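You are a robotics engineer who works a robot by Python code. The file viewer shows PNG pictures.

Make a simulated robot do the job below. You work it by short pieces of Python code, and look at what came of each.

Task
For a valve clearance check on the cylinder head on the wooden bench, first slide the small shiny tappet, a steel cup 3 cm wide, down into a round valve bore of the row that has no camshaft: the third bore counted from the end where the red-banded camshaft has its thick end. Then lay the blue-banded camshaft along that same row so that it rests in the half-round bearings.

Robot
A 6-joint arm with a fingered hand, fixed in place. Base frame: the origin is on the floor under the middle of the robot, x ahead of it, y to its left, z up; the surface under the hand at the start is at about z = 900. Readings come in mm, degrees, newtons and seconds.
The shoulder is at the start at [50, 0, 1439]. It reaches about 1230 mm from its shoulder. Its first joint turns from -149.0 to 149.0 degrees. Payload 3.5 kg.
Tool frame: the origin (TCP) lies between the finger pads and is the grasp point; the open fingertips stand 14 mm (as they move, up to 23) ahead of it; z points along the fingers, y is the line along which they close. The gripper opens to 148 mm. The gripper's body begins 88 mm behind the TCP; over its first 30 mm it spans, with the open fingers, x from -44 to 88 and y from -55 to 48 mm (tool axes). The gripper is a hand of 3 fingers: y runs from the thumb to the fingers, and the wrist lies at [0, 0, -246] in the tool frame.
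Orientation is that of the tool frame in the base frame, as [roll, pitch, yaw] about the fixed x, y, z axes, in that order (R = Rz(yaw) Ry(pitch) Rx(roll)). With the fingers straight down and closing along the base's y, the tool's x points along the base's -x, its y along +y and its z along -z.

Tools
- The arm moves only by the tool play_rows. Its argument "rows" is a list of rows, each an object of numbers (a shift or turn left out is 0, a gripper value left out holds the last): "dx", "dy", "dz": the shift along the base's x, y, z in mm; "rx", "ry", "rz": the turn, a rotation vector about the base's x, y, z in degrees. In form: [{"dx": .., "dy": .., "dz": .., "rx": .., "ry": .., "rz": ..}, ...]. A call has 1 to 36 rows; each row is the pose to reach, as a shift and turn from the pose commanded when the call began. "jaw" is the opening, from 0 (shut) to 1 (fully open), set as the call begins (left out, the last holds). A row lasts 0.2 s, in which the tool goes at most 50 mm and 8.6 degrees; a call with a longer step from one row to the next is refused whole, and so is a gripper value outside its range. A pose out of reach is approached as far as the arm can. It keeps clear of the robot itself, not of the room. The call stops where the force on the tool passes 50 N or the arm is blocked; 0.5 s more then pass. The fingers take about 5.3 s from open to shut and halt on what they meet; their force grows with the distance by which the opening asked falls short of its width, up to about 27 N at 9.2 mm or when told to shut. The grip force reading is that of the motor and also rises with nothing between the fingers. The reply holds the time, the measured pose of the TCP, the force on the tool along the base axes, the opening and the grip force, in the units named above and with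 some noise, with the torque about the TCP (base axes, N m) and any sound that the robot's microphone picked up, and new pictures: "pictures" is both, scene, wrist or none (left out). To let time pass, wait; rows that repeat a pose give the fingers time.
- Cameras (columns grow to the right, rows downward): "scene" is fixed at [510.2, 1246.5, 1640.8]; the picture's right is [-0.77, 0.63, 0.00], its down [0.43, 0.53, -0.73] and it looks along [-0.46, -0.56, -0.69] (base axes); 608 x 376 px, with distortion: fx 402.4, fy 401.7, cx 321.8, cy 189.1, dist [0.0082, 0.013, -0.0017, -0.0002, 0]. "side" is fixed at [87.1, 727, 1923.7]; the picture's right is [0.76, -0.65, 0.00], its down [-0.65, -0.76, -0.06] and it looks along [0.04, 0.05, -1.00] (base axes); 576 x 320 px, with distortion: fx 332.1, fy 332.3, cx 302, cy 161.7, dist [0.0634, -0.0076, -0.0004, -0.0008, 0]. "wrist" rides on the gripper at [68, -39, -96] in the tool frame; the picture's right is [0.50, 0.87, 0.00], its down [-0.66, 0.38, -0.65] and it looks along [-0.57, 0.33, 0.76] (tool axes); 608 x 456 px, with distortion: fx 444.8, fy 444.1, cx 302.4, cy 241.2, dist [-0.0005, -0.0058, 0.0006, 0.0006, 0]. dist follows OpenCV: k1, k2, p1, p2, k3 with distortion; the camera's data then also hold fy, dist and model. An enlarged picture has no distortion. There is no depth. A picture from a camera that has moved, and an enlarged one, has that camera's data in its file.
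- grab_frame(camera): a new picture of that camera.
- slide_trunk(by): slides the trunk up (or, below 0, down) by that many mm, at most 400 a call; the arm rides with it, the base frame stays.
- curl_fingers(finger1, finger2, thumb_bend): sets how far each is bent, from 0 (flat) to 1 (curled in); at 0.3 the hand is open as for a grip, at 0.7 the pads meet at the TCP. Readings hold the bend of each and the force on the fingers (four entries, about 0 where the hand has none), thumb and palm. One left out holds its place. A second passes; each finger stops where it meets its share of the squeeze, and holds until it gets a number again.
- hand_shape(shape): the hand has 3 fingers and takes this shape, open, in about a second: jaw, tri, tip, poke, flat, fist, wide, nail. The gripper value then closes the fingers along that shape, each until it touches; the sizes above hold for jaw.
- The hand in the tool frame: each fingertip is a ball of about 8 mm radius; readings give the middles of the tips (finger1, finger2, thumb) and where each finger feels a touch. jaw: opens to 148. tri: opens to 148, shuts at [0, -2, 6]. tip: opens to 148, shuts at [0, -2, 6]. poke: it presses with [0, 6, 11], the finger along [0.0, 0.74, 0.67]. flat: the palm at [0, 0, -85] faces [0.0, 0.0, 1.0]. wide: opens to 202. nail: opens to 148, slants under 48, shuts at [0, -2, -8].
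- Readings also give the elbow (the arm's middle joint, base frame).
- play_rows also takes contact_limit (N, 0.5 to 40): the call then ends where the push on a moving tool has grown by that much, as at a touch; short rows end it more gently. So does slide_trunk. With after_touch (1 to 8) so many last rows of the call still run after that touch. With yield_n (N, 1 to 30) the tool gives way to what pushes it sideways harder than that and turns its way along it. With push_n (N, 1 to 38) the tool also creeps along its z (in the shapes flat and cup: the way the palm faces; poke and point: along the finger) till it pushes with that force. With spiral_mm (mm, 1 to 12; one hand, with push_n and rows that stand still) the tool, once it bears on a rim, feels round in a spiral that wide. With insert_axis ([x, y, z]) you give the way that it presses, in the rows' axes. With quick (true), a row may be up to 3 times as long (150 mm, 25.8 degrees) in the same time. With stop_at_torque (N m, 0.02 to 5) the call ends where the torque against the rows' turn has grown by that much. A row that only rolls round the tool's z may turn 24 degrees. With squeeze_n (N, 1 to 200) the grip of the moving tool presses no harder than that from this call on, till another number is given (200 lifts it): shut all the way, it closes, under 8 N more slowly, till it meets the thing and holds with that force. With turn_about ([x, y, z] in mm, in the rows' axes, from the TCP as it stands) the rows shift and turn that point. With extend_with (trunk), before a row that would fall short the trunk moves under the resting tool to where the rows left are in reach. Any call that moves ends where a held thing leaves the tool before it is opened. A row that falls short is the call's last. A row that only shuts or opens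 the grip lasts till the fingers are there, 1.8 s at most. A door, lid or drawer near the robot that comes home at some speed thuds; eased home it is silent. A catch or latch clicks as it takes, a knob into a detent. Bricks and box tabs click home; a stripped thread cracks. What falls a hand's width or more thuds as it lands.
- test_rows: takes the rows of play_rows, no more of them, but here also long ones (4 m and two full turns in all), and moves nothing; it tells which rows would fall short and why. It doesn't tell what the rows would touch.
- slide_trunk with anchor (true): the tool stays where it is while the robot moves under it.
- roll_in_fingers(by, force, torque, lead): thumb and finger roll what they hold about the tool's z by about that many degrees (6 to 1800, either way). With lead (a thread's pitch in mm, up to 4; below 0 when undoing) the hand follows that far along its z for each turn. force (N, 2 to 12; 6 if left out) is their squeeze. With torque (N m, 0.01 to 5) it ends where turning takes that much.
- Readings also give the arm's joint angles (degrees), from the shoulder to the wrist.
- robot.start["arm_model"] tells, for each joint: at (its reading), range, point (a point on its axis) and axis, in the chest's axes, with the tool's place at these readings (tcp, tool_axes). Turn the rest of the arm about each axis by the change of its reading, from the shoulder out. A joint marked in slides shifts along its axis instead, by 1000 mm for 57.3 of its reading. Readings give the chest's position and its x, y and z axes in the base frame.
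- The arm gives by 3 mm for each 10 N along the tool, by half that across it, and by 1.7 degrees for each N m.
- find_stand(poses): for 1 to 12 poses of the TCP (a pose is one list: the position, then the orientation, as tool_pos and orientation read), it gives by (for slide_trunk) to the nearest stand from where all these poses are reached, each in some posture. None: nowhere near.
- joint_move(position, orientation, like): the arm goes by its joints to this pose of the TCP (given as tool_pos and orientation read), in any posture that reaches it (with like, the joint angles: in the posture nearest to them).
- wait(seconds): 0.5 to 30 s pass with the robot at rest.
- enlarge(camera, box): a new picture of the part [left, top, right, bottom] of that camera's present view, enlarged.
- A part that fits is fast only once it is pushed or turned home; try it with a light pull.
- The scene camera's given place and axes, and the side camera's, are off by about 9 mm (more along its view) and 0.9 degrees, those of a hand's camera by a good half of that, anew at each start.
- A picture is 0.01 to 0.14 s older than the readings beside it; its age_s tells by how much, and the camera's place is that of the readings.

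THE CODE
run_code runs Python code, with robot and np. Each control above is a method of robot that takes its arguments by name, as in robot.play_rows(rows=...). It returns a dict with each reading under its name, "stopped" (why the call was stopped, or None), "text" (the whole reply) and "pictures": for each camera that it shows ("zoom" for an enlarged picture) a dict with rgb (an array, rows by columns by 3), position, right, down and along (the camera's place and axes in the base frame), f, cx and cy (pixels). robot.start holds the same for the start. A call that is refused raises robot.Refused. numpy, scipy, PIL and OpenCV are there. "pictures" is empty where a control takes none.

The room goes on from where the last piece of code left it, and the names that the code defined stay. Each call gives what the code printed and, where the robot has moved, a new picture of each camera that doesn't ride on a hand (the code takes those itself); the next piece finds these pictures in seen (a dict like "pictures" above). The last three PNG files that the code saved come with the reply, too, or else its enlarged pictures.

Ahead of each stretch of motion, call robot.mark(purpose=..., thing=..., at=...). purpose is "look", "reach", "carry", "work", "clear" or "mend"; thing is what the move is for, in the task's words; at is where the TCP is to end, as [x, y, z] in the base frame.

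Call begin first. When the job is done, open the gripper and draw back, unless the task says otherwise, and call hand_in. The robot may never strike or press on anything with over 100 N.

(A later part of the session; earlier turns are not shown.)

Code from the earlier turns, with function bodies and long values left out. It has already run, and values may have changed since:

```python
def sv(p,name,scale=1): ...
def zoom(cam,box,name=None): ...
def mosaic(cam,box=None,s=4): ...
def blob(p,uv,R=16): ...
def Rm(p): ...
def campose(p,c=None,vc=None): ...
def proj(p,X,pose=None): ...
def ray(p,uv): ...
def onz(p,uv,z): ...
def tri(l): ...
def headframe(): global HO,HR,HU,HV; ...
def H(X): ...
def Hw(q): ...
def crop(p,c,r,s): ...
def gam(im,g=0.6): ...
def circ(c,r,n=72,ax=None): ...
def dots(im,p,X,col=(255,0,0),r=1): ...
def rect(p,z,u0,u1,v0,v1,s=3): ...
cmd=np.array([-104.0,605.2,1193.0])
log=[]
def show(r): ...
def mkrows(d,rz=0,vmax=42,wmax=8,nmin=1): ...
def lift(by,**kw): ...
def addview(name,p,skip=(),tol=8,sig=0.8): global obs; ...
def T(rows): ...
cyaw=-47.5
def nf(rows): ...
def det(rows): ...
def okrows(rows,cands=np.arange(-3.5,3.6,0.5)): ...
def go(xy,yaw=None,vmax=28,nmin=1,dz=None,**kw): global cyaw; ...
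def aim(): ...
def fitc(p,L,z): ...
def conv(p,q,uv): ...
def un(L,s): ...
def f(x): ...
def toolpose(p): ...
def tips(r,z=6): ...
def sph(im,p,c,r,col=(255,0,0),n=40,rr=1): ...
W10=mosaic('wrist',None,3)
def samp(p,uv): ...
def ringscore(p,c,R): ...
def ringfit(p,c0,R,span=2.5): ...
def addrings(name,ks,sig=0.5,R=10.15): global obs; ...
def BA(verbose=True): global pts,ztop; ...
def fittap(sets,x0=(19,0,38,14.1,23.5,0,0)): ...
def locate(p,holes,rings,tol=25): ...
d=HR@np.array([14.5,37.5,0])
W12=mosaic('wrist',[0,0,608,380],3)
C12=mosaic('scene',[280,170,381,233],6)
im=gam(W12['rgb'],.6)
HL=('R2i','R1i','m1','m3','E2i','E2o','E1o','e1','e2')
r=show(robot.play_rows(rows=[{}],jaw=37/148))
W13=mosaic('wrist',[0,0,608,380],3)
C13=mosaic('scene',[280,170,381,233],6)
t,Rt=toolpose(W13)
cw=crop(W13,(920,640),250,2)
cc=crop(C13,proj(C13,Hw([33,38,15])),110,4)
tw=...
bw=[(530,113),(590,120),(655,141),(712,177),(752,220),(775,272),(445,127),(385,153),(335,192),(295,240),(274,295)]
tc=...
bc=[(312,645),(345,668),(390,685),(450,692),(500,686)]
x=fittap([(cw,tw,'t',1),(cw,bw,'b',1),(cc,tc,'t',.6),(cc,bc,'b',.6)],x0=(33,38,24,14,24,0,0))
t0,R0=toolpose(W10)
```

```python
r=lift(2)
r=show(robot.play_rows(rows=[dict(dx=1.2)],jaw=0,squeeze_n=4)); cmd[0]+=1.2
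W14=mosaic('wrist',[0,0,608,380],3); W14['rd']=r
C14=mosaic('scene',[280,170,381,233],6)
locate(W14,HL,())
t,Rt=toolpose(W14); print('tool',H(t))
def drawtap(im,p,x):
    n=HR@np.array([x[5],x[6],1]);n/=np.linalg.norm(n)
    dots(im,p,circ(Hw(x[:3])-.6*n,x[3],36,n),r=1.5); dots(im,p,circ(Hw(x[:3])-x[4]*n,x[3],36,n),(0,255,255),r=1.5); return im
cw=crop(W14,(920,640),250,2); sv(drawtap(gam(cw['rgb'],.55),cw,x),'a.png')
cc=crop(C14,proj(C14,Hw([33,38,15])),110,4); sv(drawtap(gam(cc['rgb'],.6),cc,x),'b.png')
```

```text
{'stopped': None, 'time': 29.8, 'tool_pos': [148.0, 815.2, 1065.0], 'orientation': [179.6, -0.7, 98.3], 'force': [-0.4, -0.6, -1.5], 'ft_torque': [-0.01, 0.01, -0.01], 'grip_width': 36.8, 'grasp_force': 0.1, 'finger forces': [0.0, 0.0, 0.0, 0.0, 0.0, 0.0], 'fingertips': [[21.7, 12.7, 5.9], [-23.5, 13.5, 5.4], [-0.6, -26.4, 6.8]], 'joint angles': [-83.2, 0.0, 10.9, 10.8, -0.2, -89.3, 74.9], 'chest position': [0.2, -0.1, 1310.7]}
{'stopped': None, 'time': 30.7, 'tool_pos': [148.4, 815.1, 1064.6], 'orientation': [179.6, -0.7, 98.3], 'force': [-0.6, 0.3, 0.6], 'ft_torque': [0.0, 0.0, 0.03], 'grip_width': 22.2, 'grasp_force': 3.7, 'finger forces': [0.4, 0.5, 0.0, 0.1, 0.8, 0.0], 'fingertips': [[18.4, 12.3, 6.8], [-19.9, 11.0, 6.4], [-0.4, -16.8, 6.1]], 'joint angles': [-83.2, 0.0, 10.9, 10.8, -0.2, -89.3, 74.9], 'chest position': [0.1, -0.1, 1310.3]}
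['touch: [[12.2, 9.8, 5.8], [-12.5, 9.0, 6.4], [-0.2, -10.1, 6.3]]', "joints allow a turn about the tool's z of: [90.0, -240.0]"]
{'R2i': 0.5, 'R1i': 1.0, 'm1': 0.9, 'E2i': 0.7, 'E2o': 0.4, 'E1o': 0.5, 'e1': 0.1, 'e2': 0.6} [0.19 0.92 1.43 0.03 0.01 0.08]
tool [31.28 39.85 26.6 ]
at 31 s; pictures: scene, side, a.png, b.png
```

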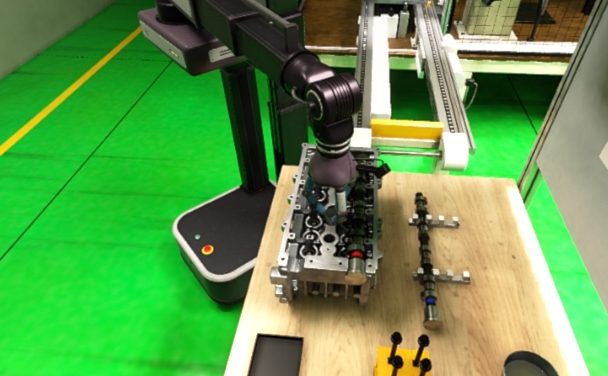

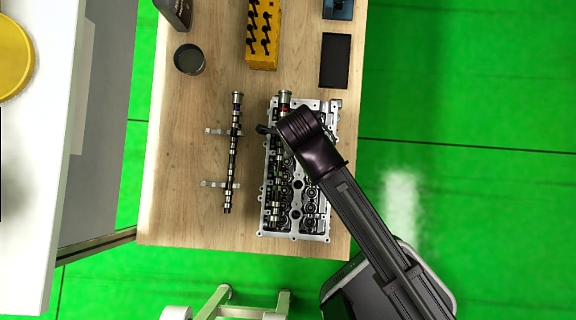

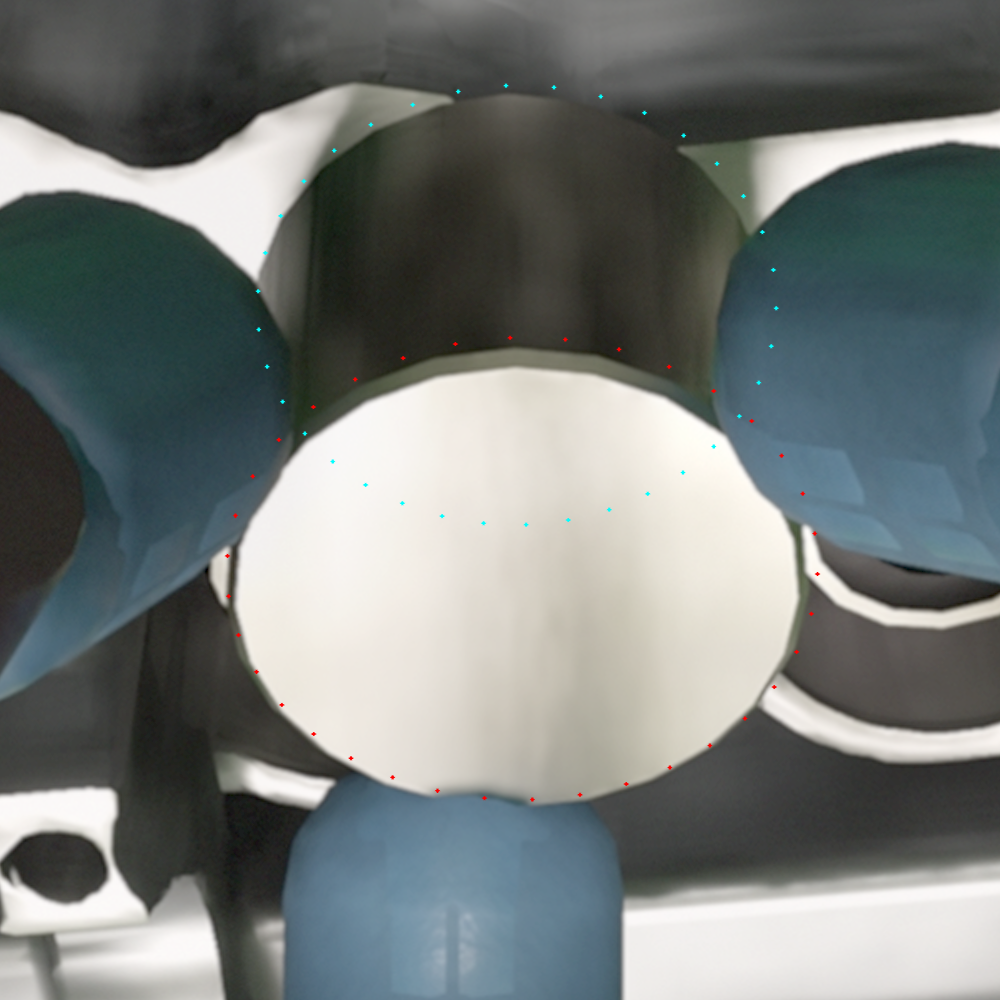

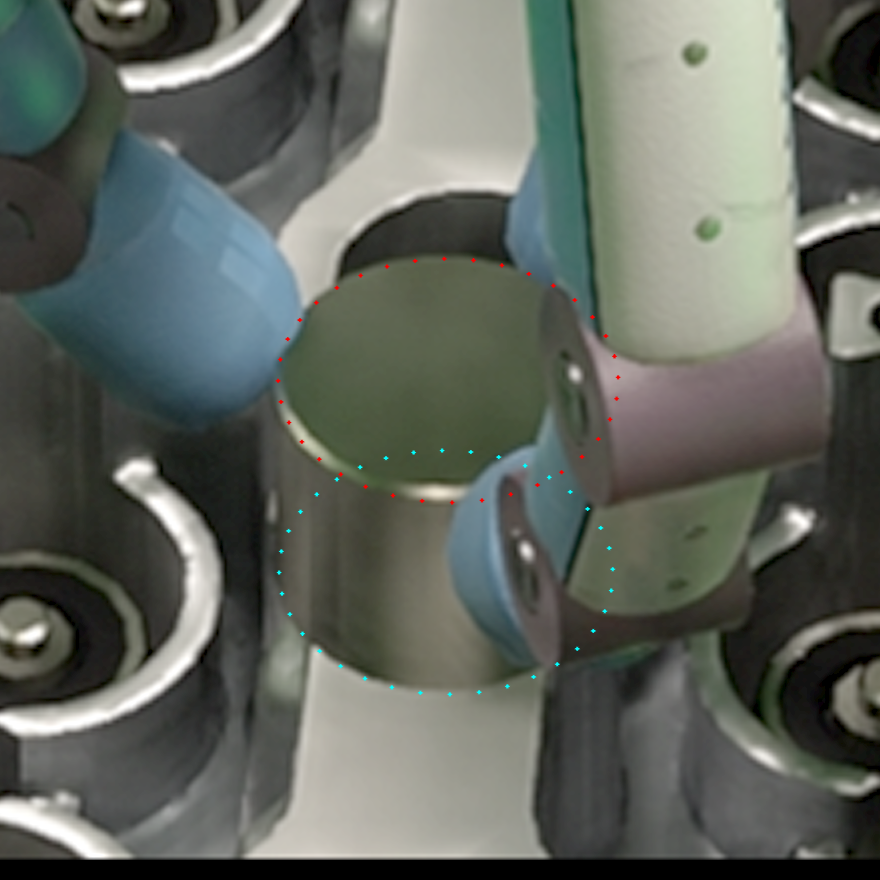

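```python
d=HR@np.array([-13,-38,0])
robot.mark(purpose='carry',thing='tappet',at=[float(cmd[0]+d[0]),float(cmd[1]+d[1]),1047])
r=lift(5)
assert min(np.array(r['finger forces'])[[0,1,4]])>1.5
r=go(cmd[:2]+d[:2],vmax=14)
def look(name,zc):
    W=mosaic('wrist',[0,0,608,380],3); W['rd']=log[-1]
    C=mosaic('scene',[270,170,371,233],6)
    locate(W,('m2','m3','E1i','e1','e2'),(2,4,5))
    t,Rt=toolpose(W); print('tool',H(t))
    cw=crop(W,(920,620),250,2); cc=crop(C,proj(C,Hw([19,0,zc])),110,4)
    return W,C,cw,cc
def carry(x,Wa,Wb):
    ta,Ra=campose(Wa); tb,Rb=campose(Wb); M=Rb@Ra.T
    c=H(M@(Hw(x[:3])-ta)+tb); n=HR.T@M@HR@np.array([x[5],x[6],1]); 
    return np.array([*c,x[3],x[4],n[0]/n[2],n[1]/n[2]])
W15,C15,cw,cc=look('W15',10)
x14=np.array([33.7,38,24.3,14,24,0,0]); x=carry(x14,W14,W15); print(x)
sv(drawtap(gam(cw['rgb'],.5),cw,x),'a.png'); sv(drawtap(gam(cc['rgb'],.6),cc,x),'b.png')
```

```text
{'stopped': None, 'time': 31.4, 'tool_pos': [148.1, 815.7, 1068.7], 'orientation': [179.6, -0.7, 98.3], 'force': [0.7, -0.5, -0.5], 'ft_torque': [0.0, 0.0, -0.03], 'grip_width': 23.0, 'grasp_force': 4.1, 'finger forces': [3.7, 3.8, 0.0, 0.0, 2.2, 0.0], 'fingertips': [[17.8, 9.5, 6.1], [-18.8, 10.8, 6.1], [-0.3, -16.8, 4.8]], 'joint angles': [-83.2, 0.0, 10.9, 10.8, -0.2, -89.3, 74.9], 'chest position': [-0.5, 0.8, 1314.3]}
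['touch: [[12.4, 8.4, 6.0], [-12.7, 8.8, 6.6], [-1.4, -11.1, 5.9]]']
ok [-1.5 -1.  -0.5  0.   0.5  1.   1.5  2. ] dz 0.25 rows 5
{'stopped': None, 'time': 33.1, 'tool_pos': [165.7, 779.3, 1070.4], 'orientation': [179.6, -0.7, 98.3], 'force': [0.2, -0.5, 0.1], 'ft_torque': [-0.02, 0.0, 0.02], 'grip_width': 23.0, 'grasp_force': 4.1, 'finger forces': [3.8, 3.8, 0.0, 0.0, 2.3, 0.1], 'fingertips': [[17.8, 9.5, 6.1], [-18.8, 10.8, 6.1], [-0.3, -16.8, 4.8]], 'joint angles': [-81.6, 0.0, 9.9, 9.8, -0.2, -89.3, 73.3], 'chest position': [-0.5, 0.9, 1314.6]}
['touch: [[12.1, 8.9, 5.5], [-13.2, 9.0, 5.5], [-1.5, -10.8, 6.0]]', "joints allow a turn about the tool's z of: [90.0, -240.0]"]
{'m2': 0.7, 'm3': 2.0, 'E1i': 0.3, 'e1': 0.4, 'e2': 1.3, 'ring2': 0.1, 'ring4': 1.2, 'ring5': 1.6} [-0.75 -0.1  -0.12 -0.03 -0.21 -0.02]
tool [17.85  2.17 31.68]
[20.26  0.32 29.38 14.   24.    0.   -0.  ]
at 33 s; pictures: scene, side, a.png, b.png
```

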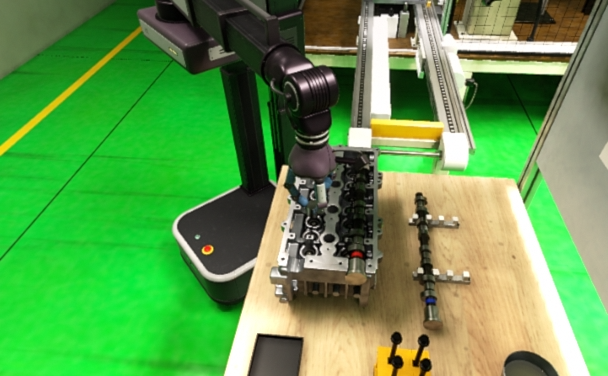

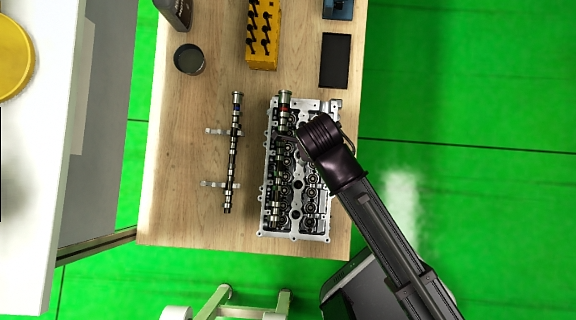

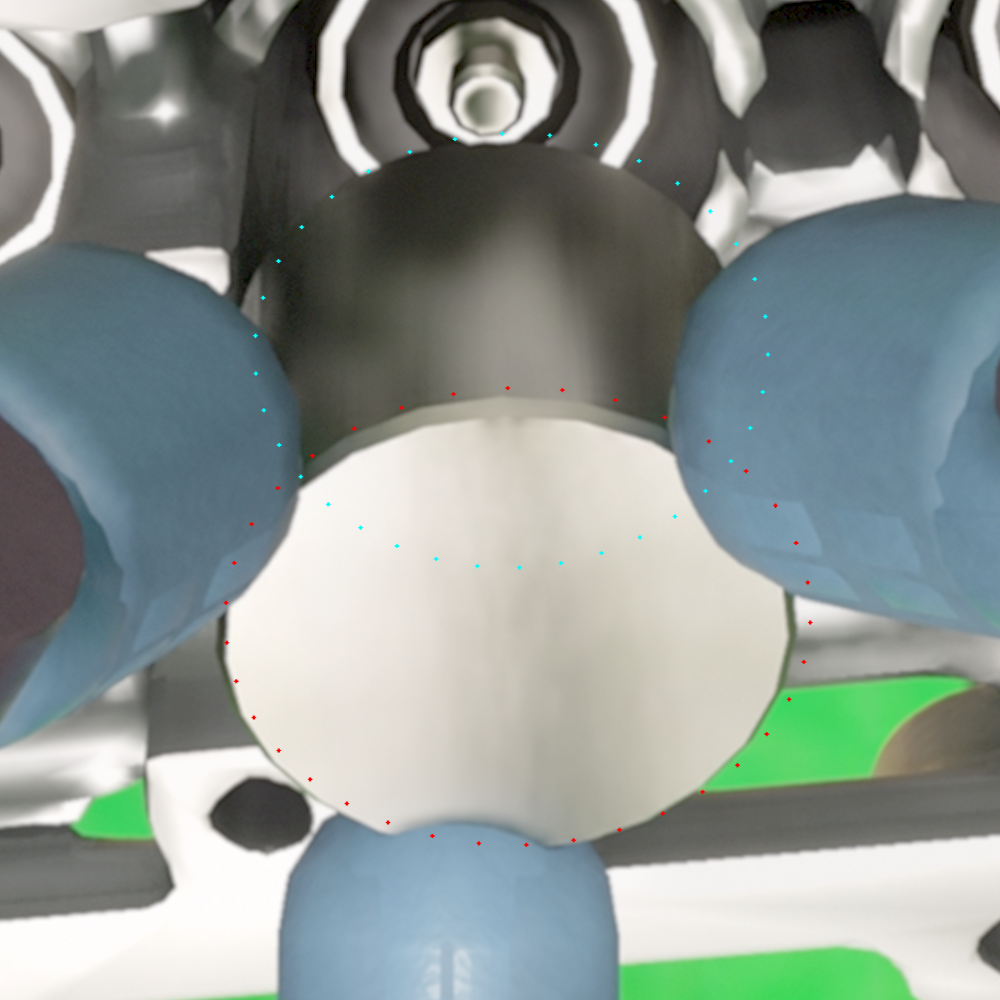

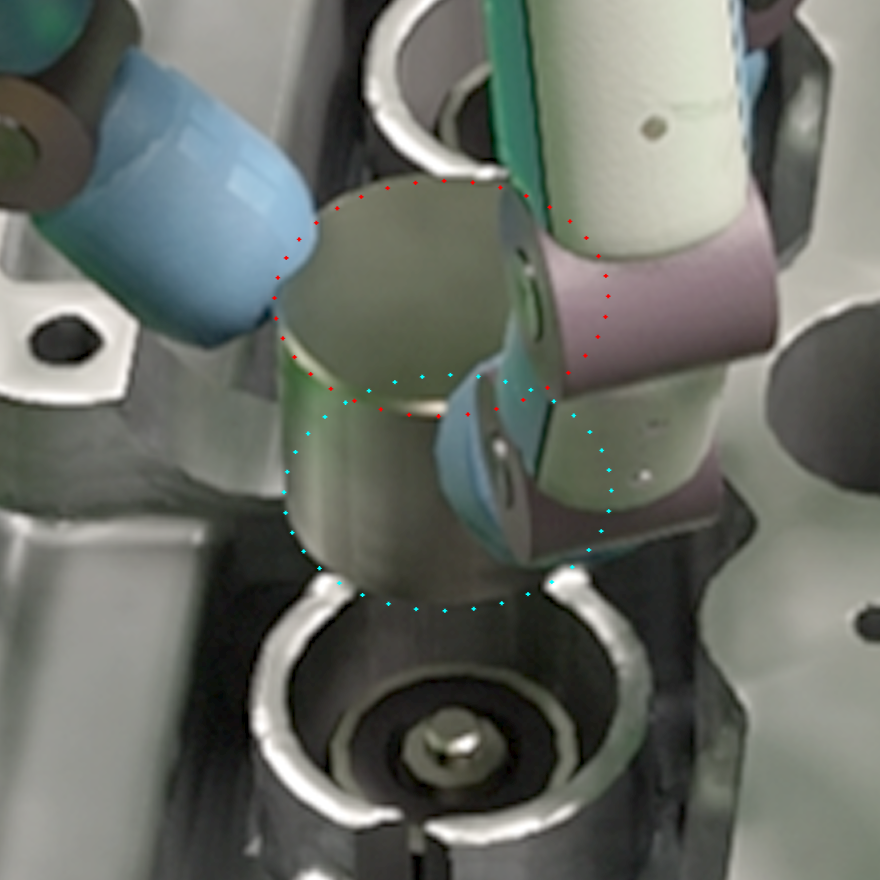

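```python
tw=[(505,396),(580,401),(650,420),(430,403),(360,428),(216,645),(236,712),(275,765),(797,635),(785,690),(752,745),(705,792),(630,828),(385,833)]
bw=[(495,144),(560,148),(620,169),(680,203),(718,260),(430,150),(372,172),(320,205)]
tc=[(330,205),(380,184),(440,177),(277,300),(295,352),(340,390),(390,410),(435,415)]
bc=[(290,520),(305,550),(345,583),(400,600),(450,604),(500,598),(545,582)]
x15=x=fittap([(cw,tw,'t',1),(cw,bw,'b',1),(cc,tc,'t',.6),(cc,bc,'b',.6)],x0=x)
print('post',H(onz(cw,(230,249),ztop)),'ring3',H(ringfit(W15,pts['ring3'],10.08)[0]), H(ringfit(C15,pts['ring3'],10.08)[0]),H(pts['ring3']))
```

```text
top [19.84  0.07 29.51] R,H [13.92 24.24] tilt deg [1.2 0.6] bottom [19.33 -0.18  5.27] max 0.28
post [5.31 6.07 0.  ] ring3 [ 18.97  -0.   -28.43] [ 19.21   0.02 -28.43] [ 19.03  -0.02 -28.43]
at 33 s; pictures: none, as the robot has not moved
```

```python
d=HR@np.array([1.4,0.1,0])
r=show(robot.play_rows(rows=[dict(dx=float(d[0]),dy=float(d[1]),rz=-4)])); cmd[:2]+=d[:2]; cyaw-=4
W16,C16,cw,cc=look('W16',10); x=carry(x15,W15,W16); print(x)
if x[0]>20.7:
    r=lift(-22.5,contact_limit=3)
    W17,C17,cw,cc=look('W17',-8); x=carry(x15,W15,W17); print(x)
sv(drawtap(gam(cw['rgb'],.5),cw,x),'a.png'); sv(drawtap(gam(cc['rgb'],.6),cc,x),'b.png')
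```

```text
{'stopped': None, 'time': 33.7, 'tool_pos': [166.6, 779.8, 1069.0], 'orientation': [179.6, -0.7, 94.5], 'force': [-0.4, 0.0, -0.6], 'ft_torque': [-0.02, 0.0, 0.0], 'grip_width': 22.8, 'grasp_force': 4.0, 'finger forces': [4.2, 4.0, 0.1, 0.0, 2.1, 0.1], 'fingertips': [[17.8, 9.5, 6.1], [-19.0, 10.1, 5.9], [-0.3, -16.8, 4.8]], 'joint angles': [-81.6, 0.0, 9.9, 9.9, -0.2, -89.3, 77.2], 'chest position': [-0.5, 0.9, 1314.6]}
['touch: [[11.6, 8.7, 6.1], [-12.7, 8.8, 6.0], [-0.8, -11.9, 5.6]]', "joints allow a turn about the tool's z of: [90.0, -250.0]"]
{'m2': 0.9, 'm3': 1.5, 'E1i': 0.7, 'e1': 0.7, 'e2': 1.1, 'ring2': 0.3, 'ring4': 0.9, 'ring5': 1.2} [ 0.94 -0.29  0.64  0.    0.03 -0.29]
tool [19.05  2.23 31.71]
[20.91 -0.   29.54 13.92 24.24  0.02  0.01]
{'stopped': None, 'time': 35.6, 'tool_pos': [167.7, 780.3, 1047.7], 'orientation': [179.6, -0.7, 94.4], 'force': [0.0, -0.4, -0.1], 'ft_torque': [0.02, 0.02, 0.0], 'grip_width': 22.9, 'grasp_force': 3.9, 'finger forces': [4.4, 4.2, 0.1, 0.0, 1.8, 0.0], 'fingertips': [[17.8, 9.5, 6.1], [-19.0, 10.1, 5.9], [-0.3, -16.8, 4.8]], 'joint angles': [-81.6, 0.0, 9.9, 9.9, -0.2, -89.3, 77.2], 'chest position': [0.2, -1.3, 1293.9]}
['touch: [[12.7, 9.1, 6.2], [-13.1, 9.1, 5.8], [-1.2, -11.3, 5.8]]']
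{'E1i': 1.5, 'e1': 0.3, 'e2': 0.2, 'ring2': 0.2} [ 0.71  1.37 -0.23 -0.01  0.04  0.09]
tool [19.55  2.38  9.96]
[21.41  0.14  7.8  13.92 24.24  0.02  0.01]
at 36 s; pictures: scene, side, a.png, b.png
```

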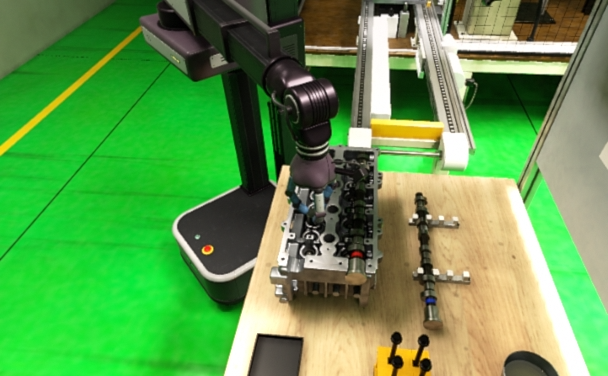

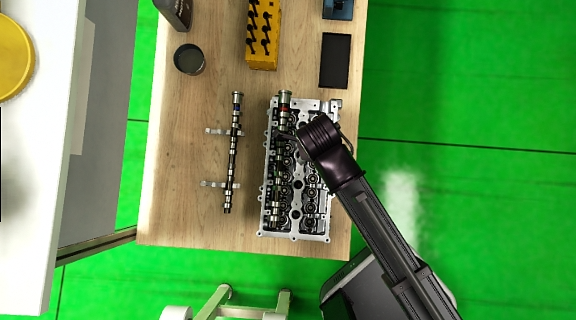

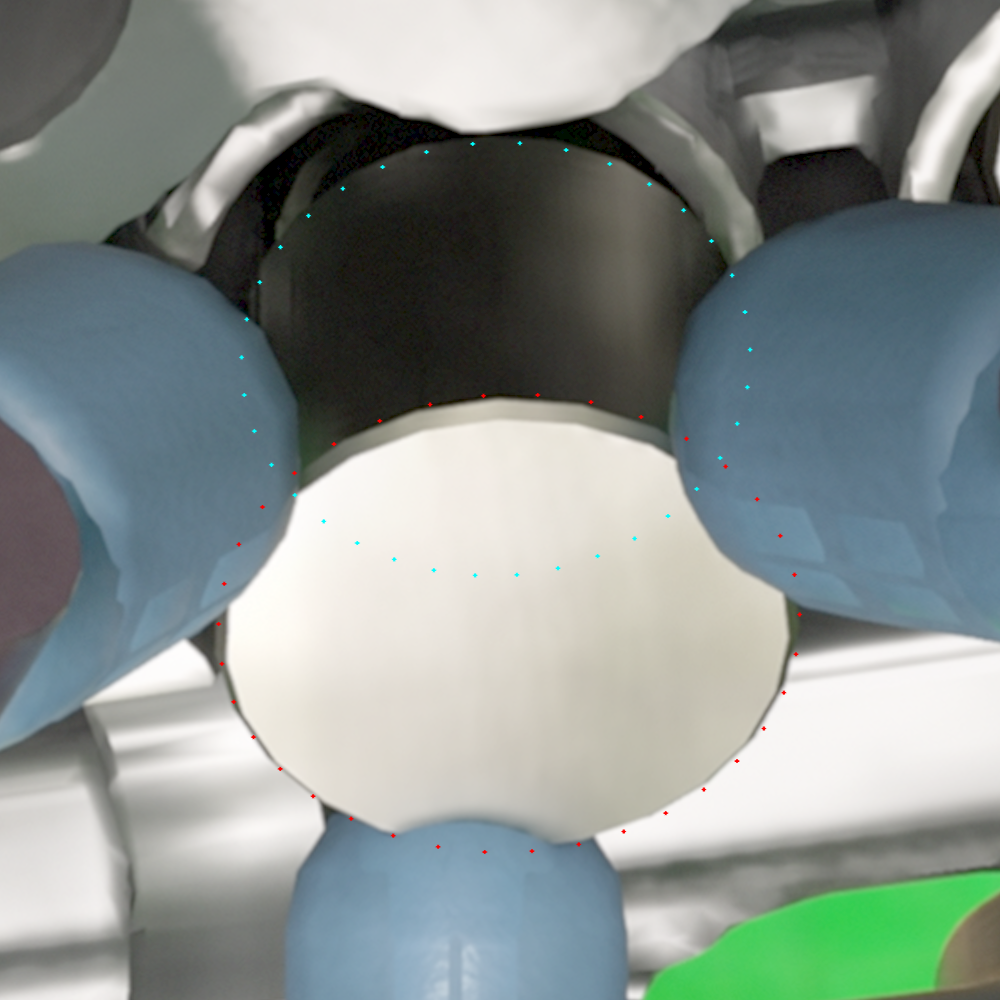

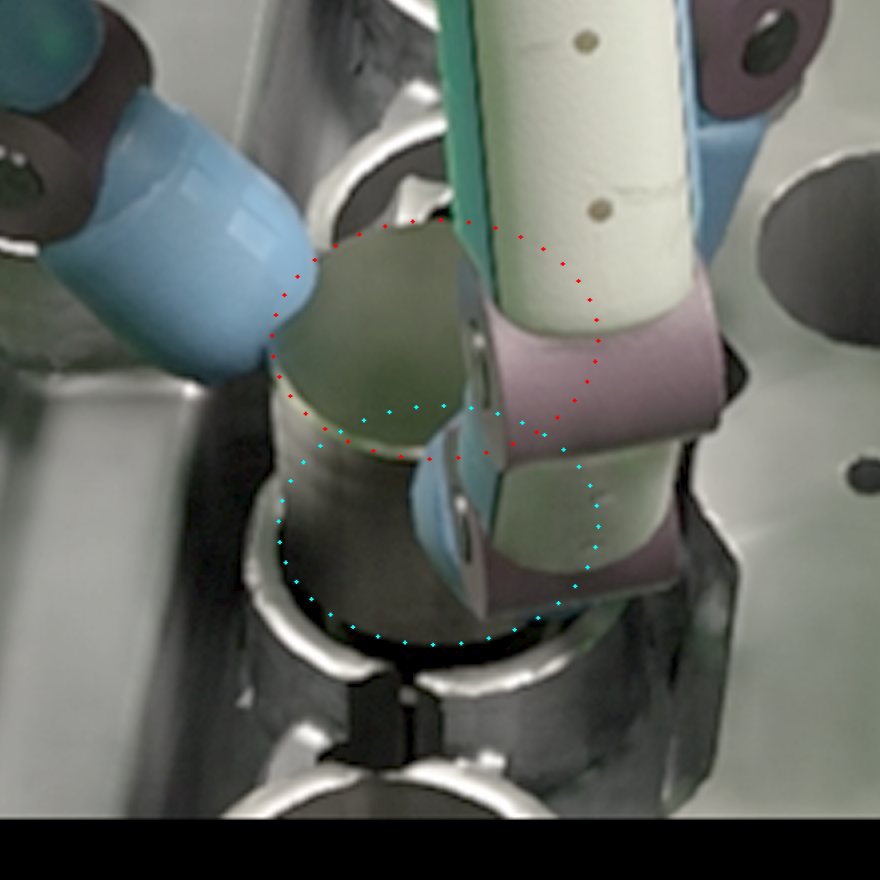

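```python
im=gam(W17['rgb'],.6); dots(im,W17,np.array([pts[n] for n in pts]),r=2); dots(im,W17,circ(Hw([19,0,-20.6]),14.9,60),(255,255,0),1); sv(im,'a.png')
tw=[(500,397),(578,402),(650,421),(425,405),(355,431),(215,645),(236,714),(275,767),(797,635),(785,690),(752,743),(705,788),(630,824),(385,833)]
bw=[(500,135),(560,140),(620,160),(680,200),(722,258),(430,142),(372,165),(320,198),(280,240),(260,290)]
tc=[(335,246),(385,225),(440,219),(270,345),(288,398),(335,436),(385,455),(420,459)]
bc=[(290,565),(310,597),(350,628),(400,643),(450,645),(500,636)]
x17=x=fittap([(cw,tw,'t',1),(cw,bw,'b',1),(cc,tc,'t',.6),(cc,bc,'b',.6)],x0=x)
t,Rt=toolpose(W17); print([H(t+Rt@q) for q in np.array(log[-1]['fingertips'])])
c2=crop(C17,proj(C17,Hw([19,0,-12])),60,7); sv(gam(c2['rgb'],.4),'b.png')
```

```text
top [21.32  0.08  7.74] R,H [14.01 24.34] tilt deg [ 0.77 -0.16] bottom [ 20.99   0.14 -16.6 ] max 0.46
[array([38.41,  9.72,  4.1 ]), array([ 14.92, -18.61,   3.96]), array([ 6.65, 13.09,  5.03])]
at 36 s; pictures: a.png, b.png
```

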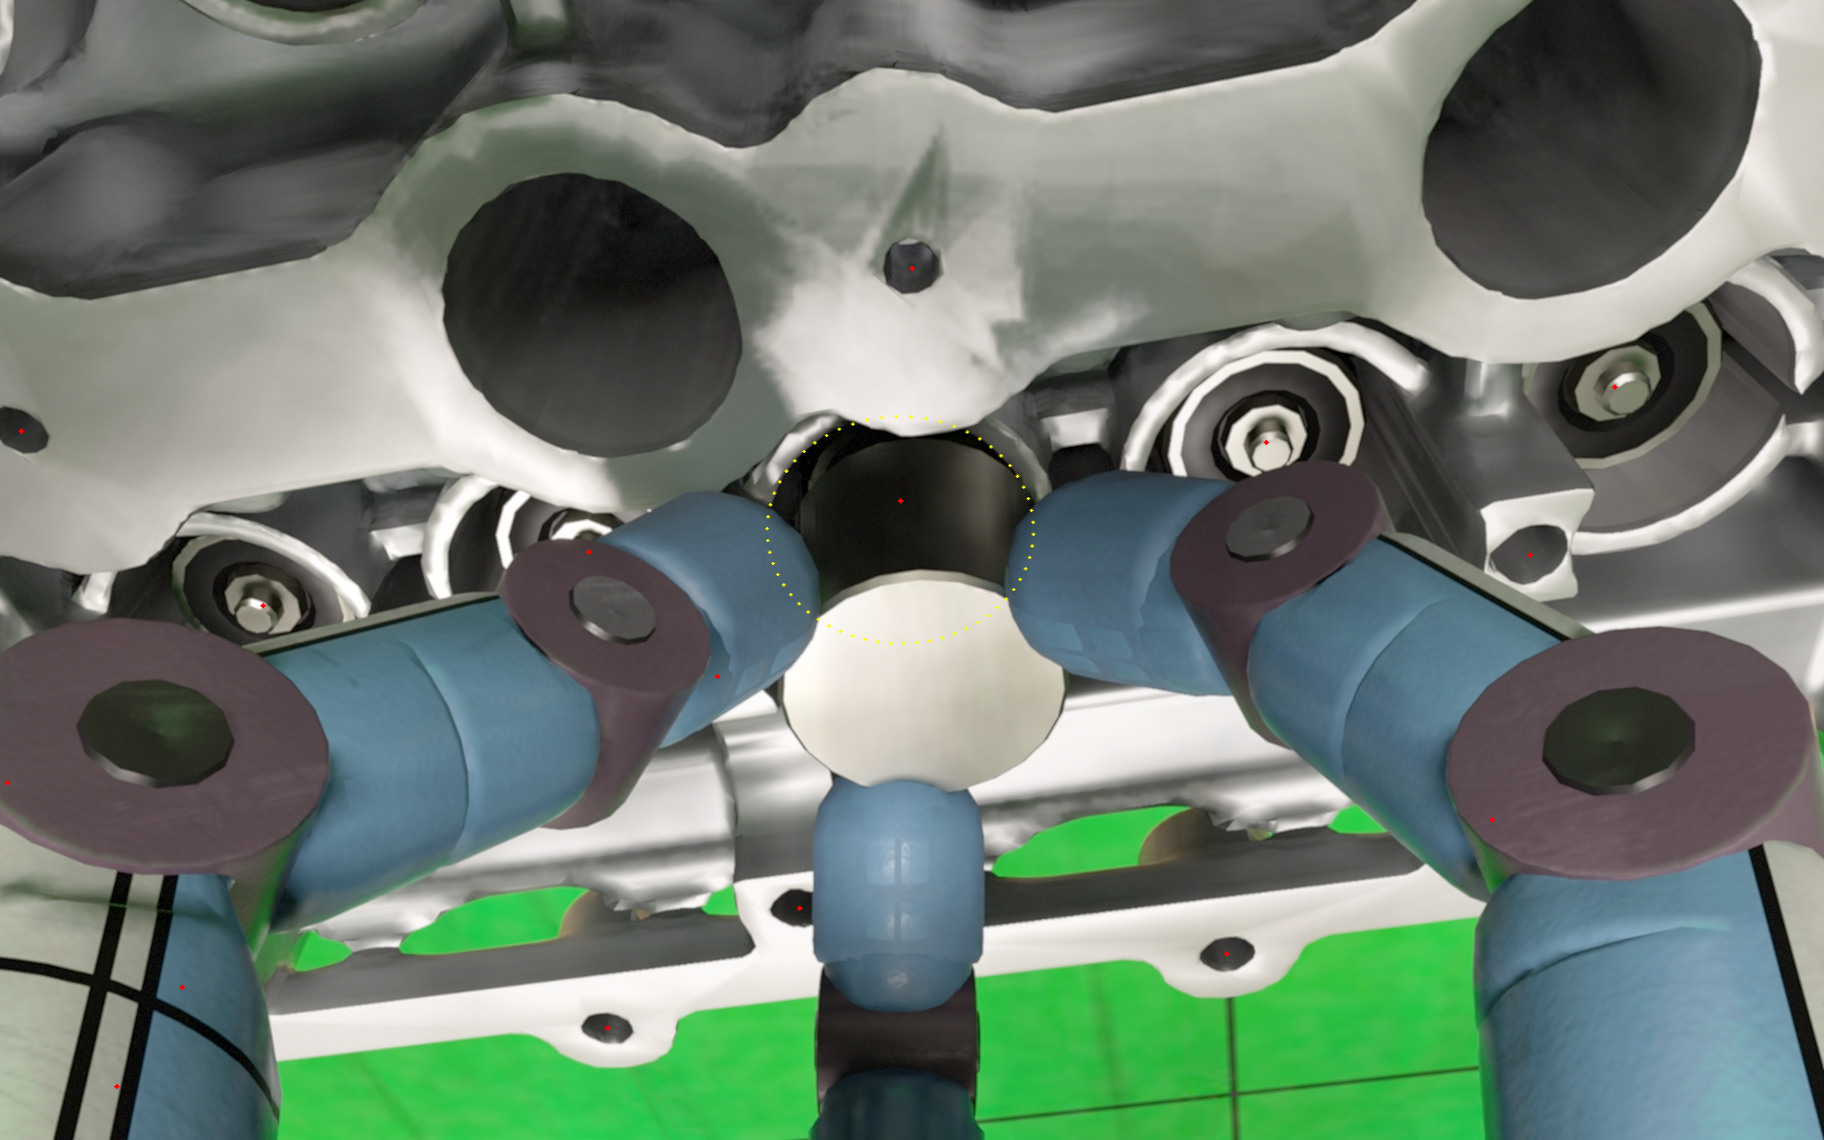

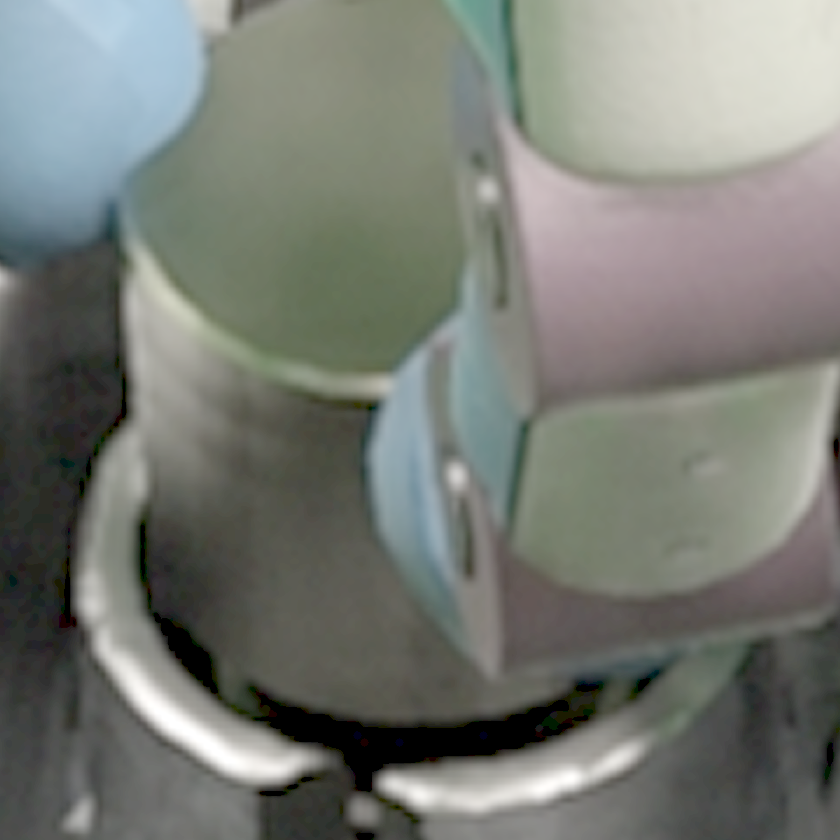

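```python
r=lift(-2.2)
W18,C18,cw,cc=look('W18',-8); x=carry(x17,W17,W18); b=x[:3]-x[4]*np.array([x[5],x[6],1]); print(x,b)
d=HR@np.array([19.25-b[0],-b[1],0]); print(d)
r=show(robot.play_rows(rows=[dict(dx=float(d[0]*k),dy=float(d[1]*k)) for k in (0.6,1)])); cmd[:2]+=d[:2]
W19,C19,cw,cc=look('W19',-8); x=carry(x17,W17,W19); b=x[:3]-x[4]*np.array([x[5],x[6],1]); print(x,b)
im=drawtap(gam(cw['rgb'],.5),cw,x); dots(im,cw,circ(Hw([19,0,-20.6]),14.9,60),(255,255,0),1); sv(im,'a.png'); sv(drawtap(gam(cc['rgb'],.45),cc,x),'b.png')
```

```text
{'stopped': None, 'time': 36.2, 'tool_pos': [166.7, 779.7, 1046.1], 'orientation': [179.6, -0.7, 94.4], 'force': [0.7, 0.8, -0.7], 'ft_torque': [-0.03, -0.04, 0.0], 'grip_width': 21.7, 'grasp_force': 4.0, 'finger forces': [4.3, 4.1, 0.0, 0.2, 1.6, 0.1], 'fingertips': [[17.8, 9.5, 6.1], [-19.0, 10.1, 5.9], [-0.1, -17.9, 6.1]], 'joint angles': [-81.6, 0.0, 9.9, 9.9, -0.2, -89.3, 77.2], 'chest position': [0.7, 0.4, 1291.0]}
['touch: [[11.2, 9.3, 5.1], [-13.0, 9.2, 6.2], [-0.5, -10.9, 5.6]]']
{'m2': 1.5, 'E1i': 1.9, 'e1': 0.9, 'e2': 0.5, 'ring2': 0.6} [ 0.47  0.63  0.53  0.03 -0.03  0.05]
tool [19.75  2.61  7.81]
[21.51  0.32  5.57 14.01 24.34  0.02 -0.01] [ 21.13   0.49 -18.77]
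[-0.99 -1.67  0.  ]
{'stopped': None, 'time': 36.9, 'tool_pos': [165.1, 777.1, 1045.3], 'orientation': [179.6, -0.7, 94.4], 'force': [0.2, 0.5, -0.2], 'ft_torque': [0.02, 0.0, -0.01], 'grip_width': 22.0, 'grasp_force': 4.5, 'finger forces': [4.3, 4.3, 0.1, 0.0, 1.6, 0.0], 'fingertips': [[18.6, 10.8, 6.3], [-19.0, 10.1, 5.9], [-0.1, -17.9, 6.1]], 'joint angles': [-81.6, 0.0, 9.9, 9.8, -0.2, -89.3, 77.2], 'chest position': [0.7, 0.4, 1291.0]}
['touch: [[12.5, 9.3, 6.3], [-13.1, 9.9, 6.1], [-1.3, -10.7, 6.1]]', "joints allow a turn about the tool's z of: [90.0, -250.0]"]
{'m2': 1.0, 'E1i': 0.7, 'e1': 0.5, 'e2': 0.5, 'ring2': 0.4} [-1.41 -0.09 -0.22  0.07 -0.08 -0.01]
tool [18.11  1.53  7.66]
[19.88 -0.77  5.43 14.01 24.34  0.01 -0.01] [ 19.54  -0.63 -18.91]
at 37 s; pictures: scene, side, a.png, b.png
```

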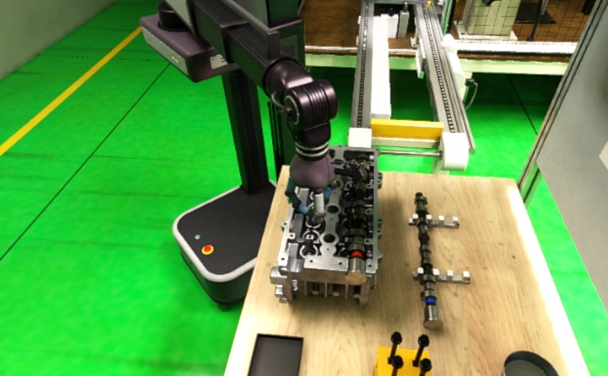

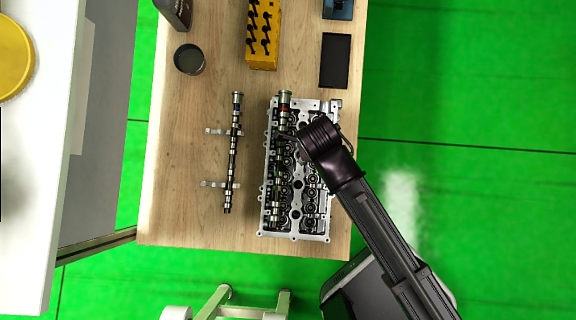

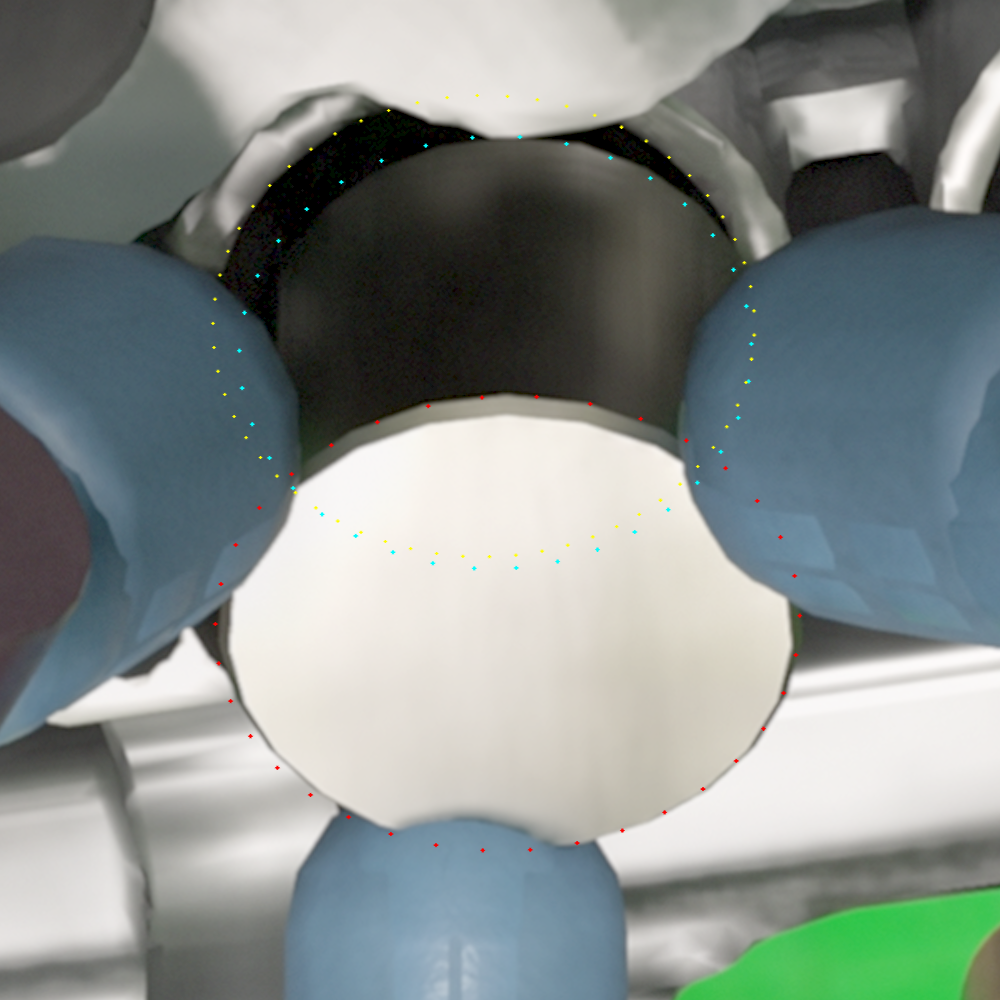

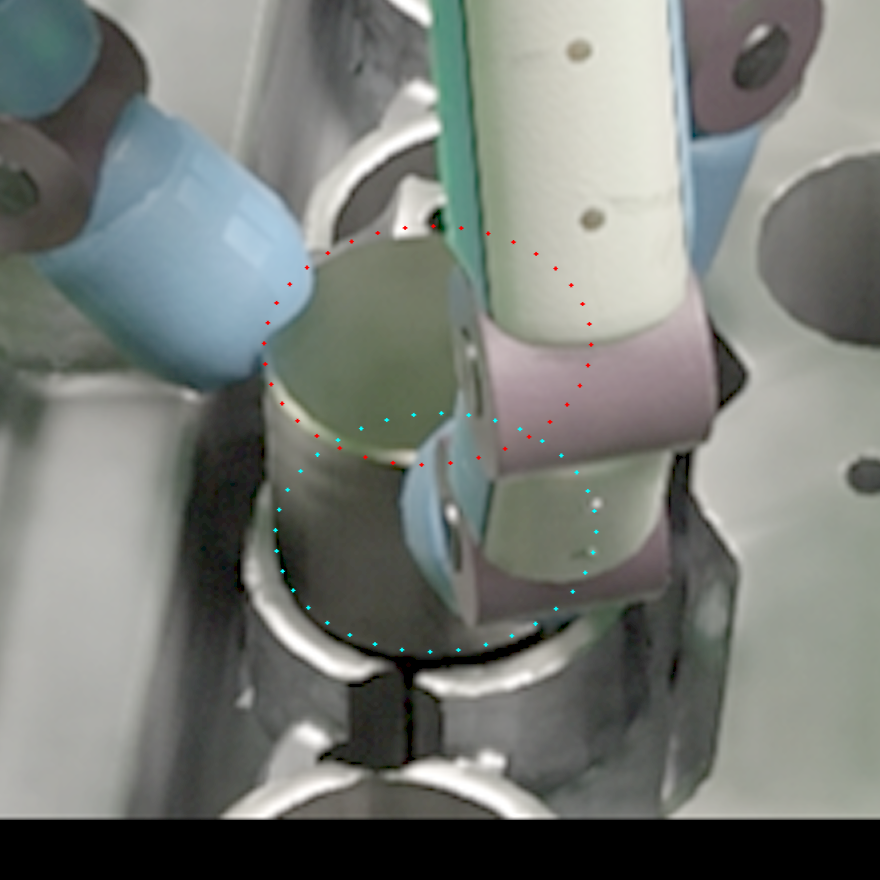

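```python
ims=[]
for W in (W15,W17,W18,W19):
    c=crop(W,(920,620),200,2); im=drawtap(gam(c['rgb'],.4),c,carry(x17,W17,W)); ims.append(im)
sv(np.vstack([np.hstack(ims[:2]),np.hstack(ims[2:])]),'a.png')
tw=[(505,393),(584,400),(655,422),(428,400),(358,426),(220,640),(240,708),(279,762),(801,640),(788,693),(755,746),(706,790),(630,826),(390,832)]
bw=[(520,138),(580,146),(640,170),(700,210),(742,262),(450,142),(392,165),(335,200),(298,240),(278,290)]
tc=[(335,256),(390,237),(440,234),(264,350),(282,403),(330,443),(380,463),(412,467)]
bc=[(285,572),(305,604),(345,636),(400,655),(450,656),(500,647)]
x19=x=fittap([(cw,tw,'t',1),(cw,bw,'b',1),(cc,tc,'t',.6),(cc,bc,'b',.6)],x0=x)
ims=[]
for C in (C17,C18,C19):
    c2=crop(C,proj(C,Hw([19,0,-8])),70,4); ims.append(gam(c2['rgb'],.45))
sv(np.hstack(ims),'b.png')
```

```text
top [20.05 -0.8   5.17] R,H [13.96 24.14] tilt deg [-0.76  0.43] bottom [ 20.37  -0.98 -18.97] max 0.48
at 37 s; pictures: a.png, b.png
```

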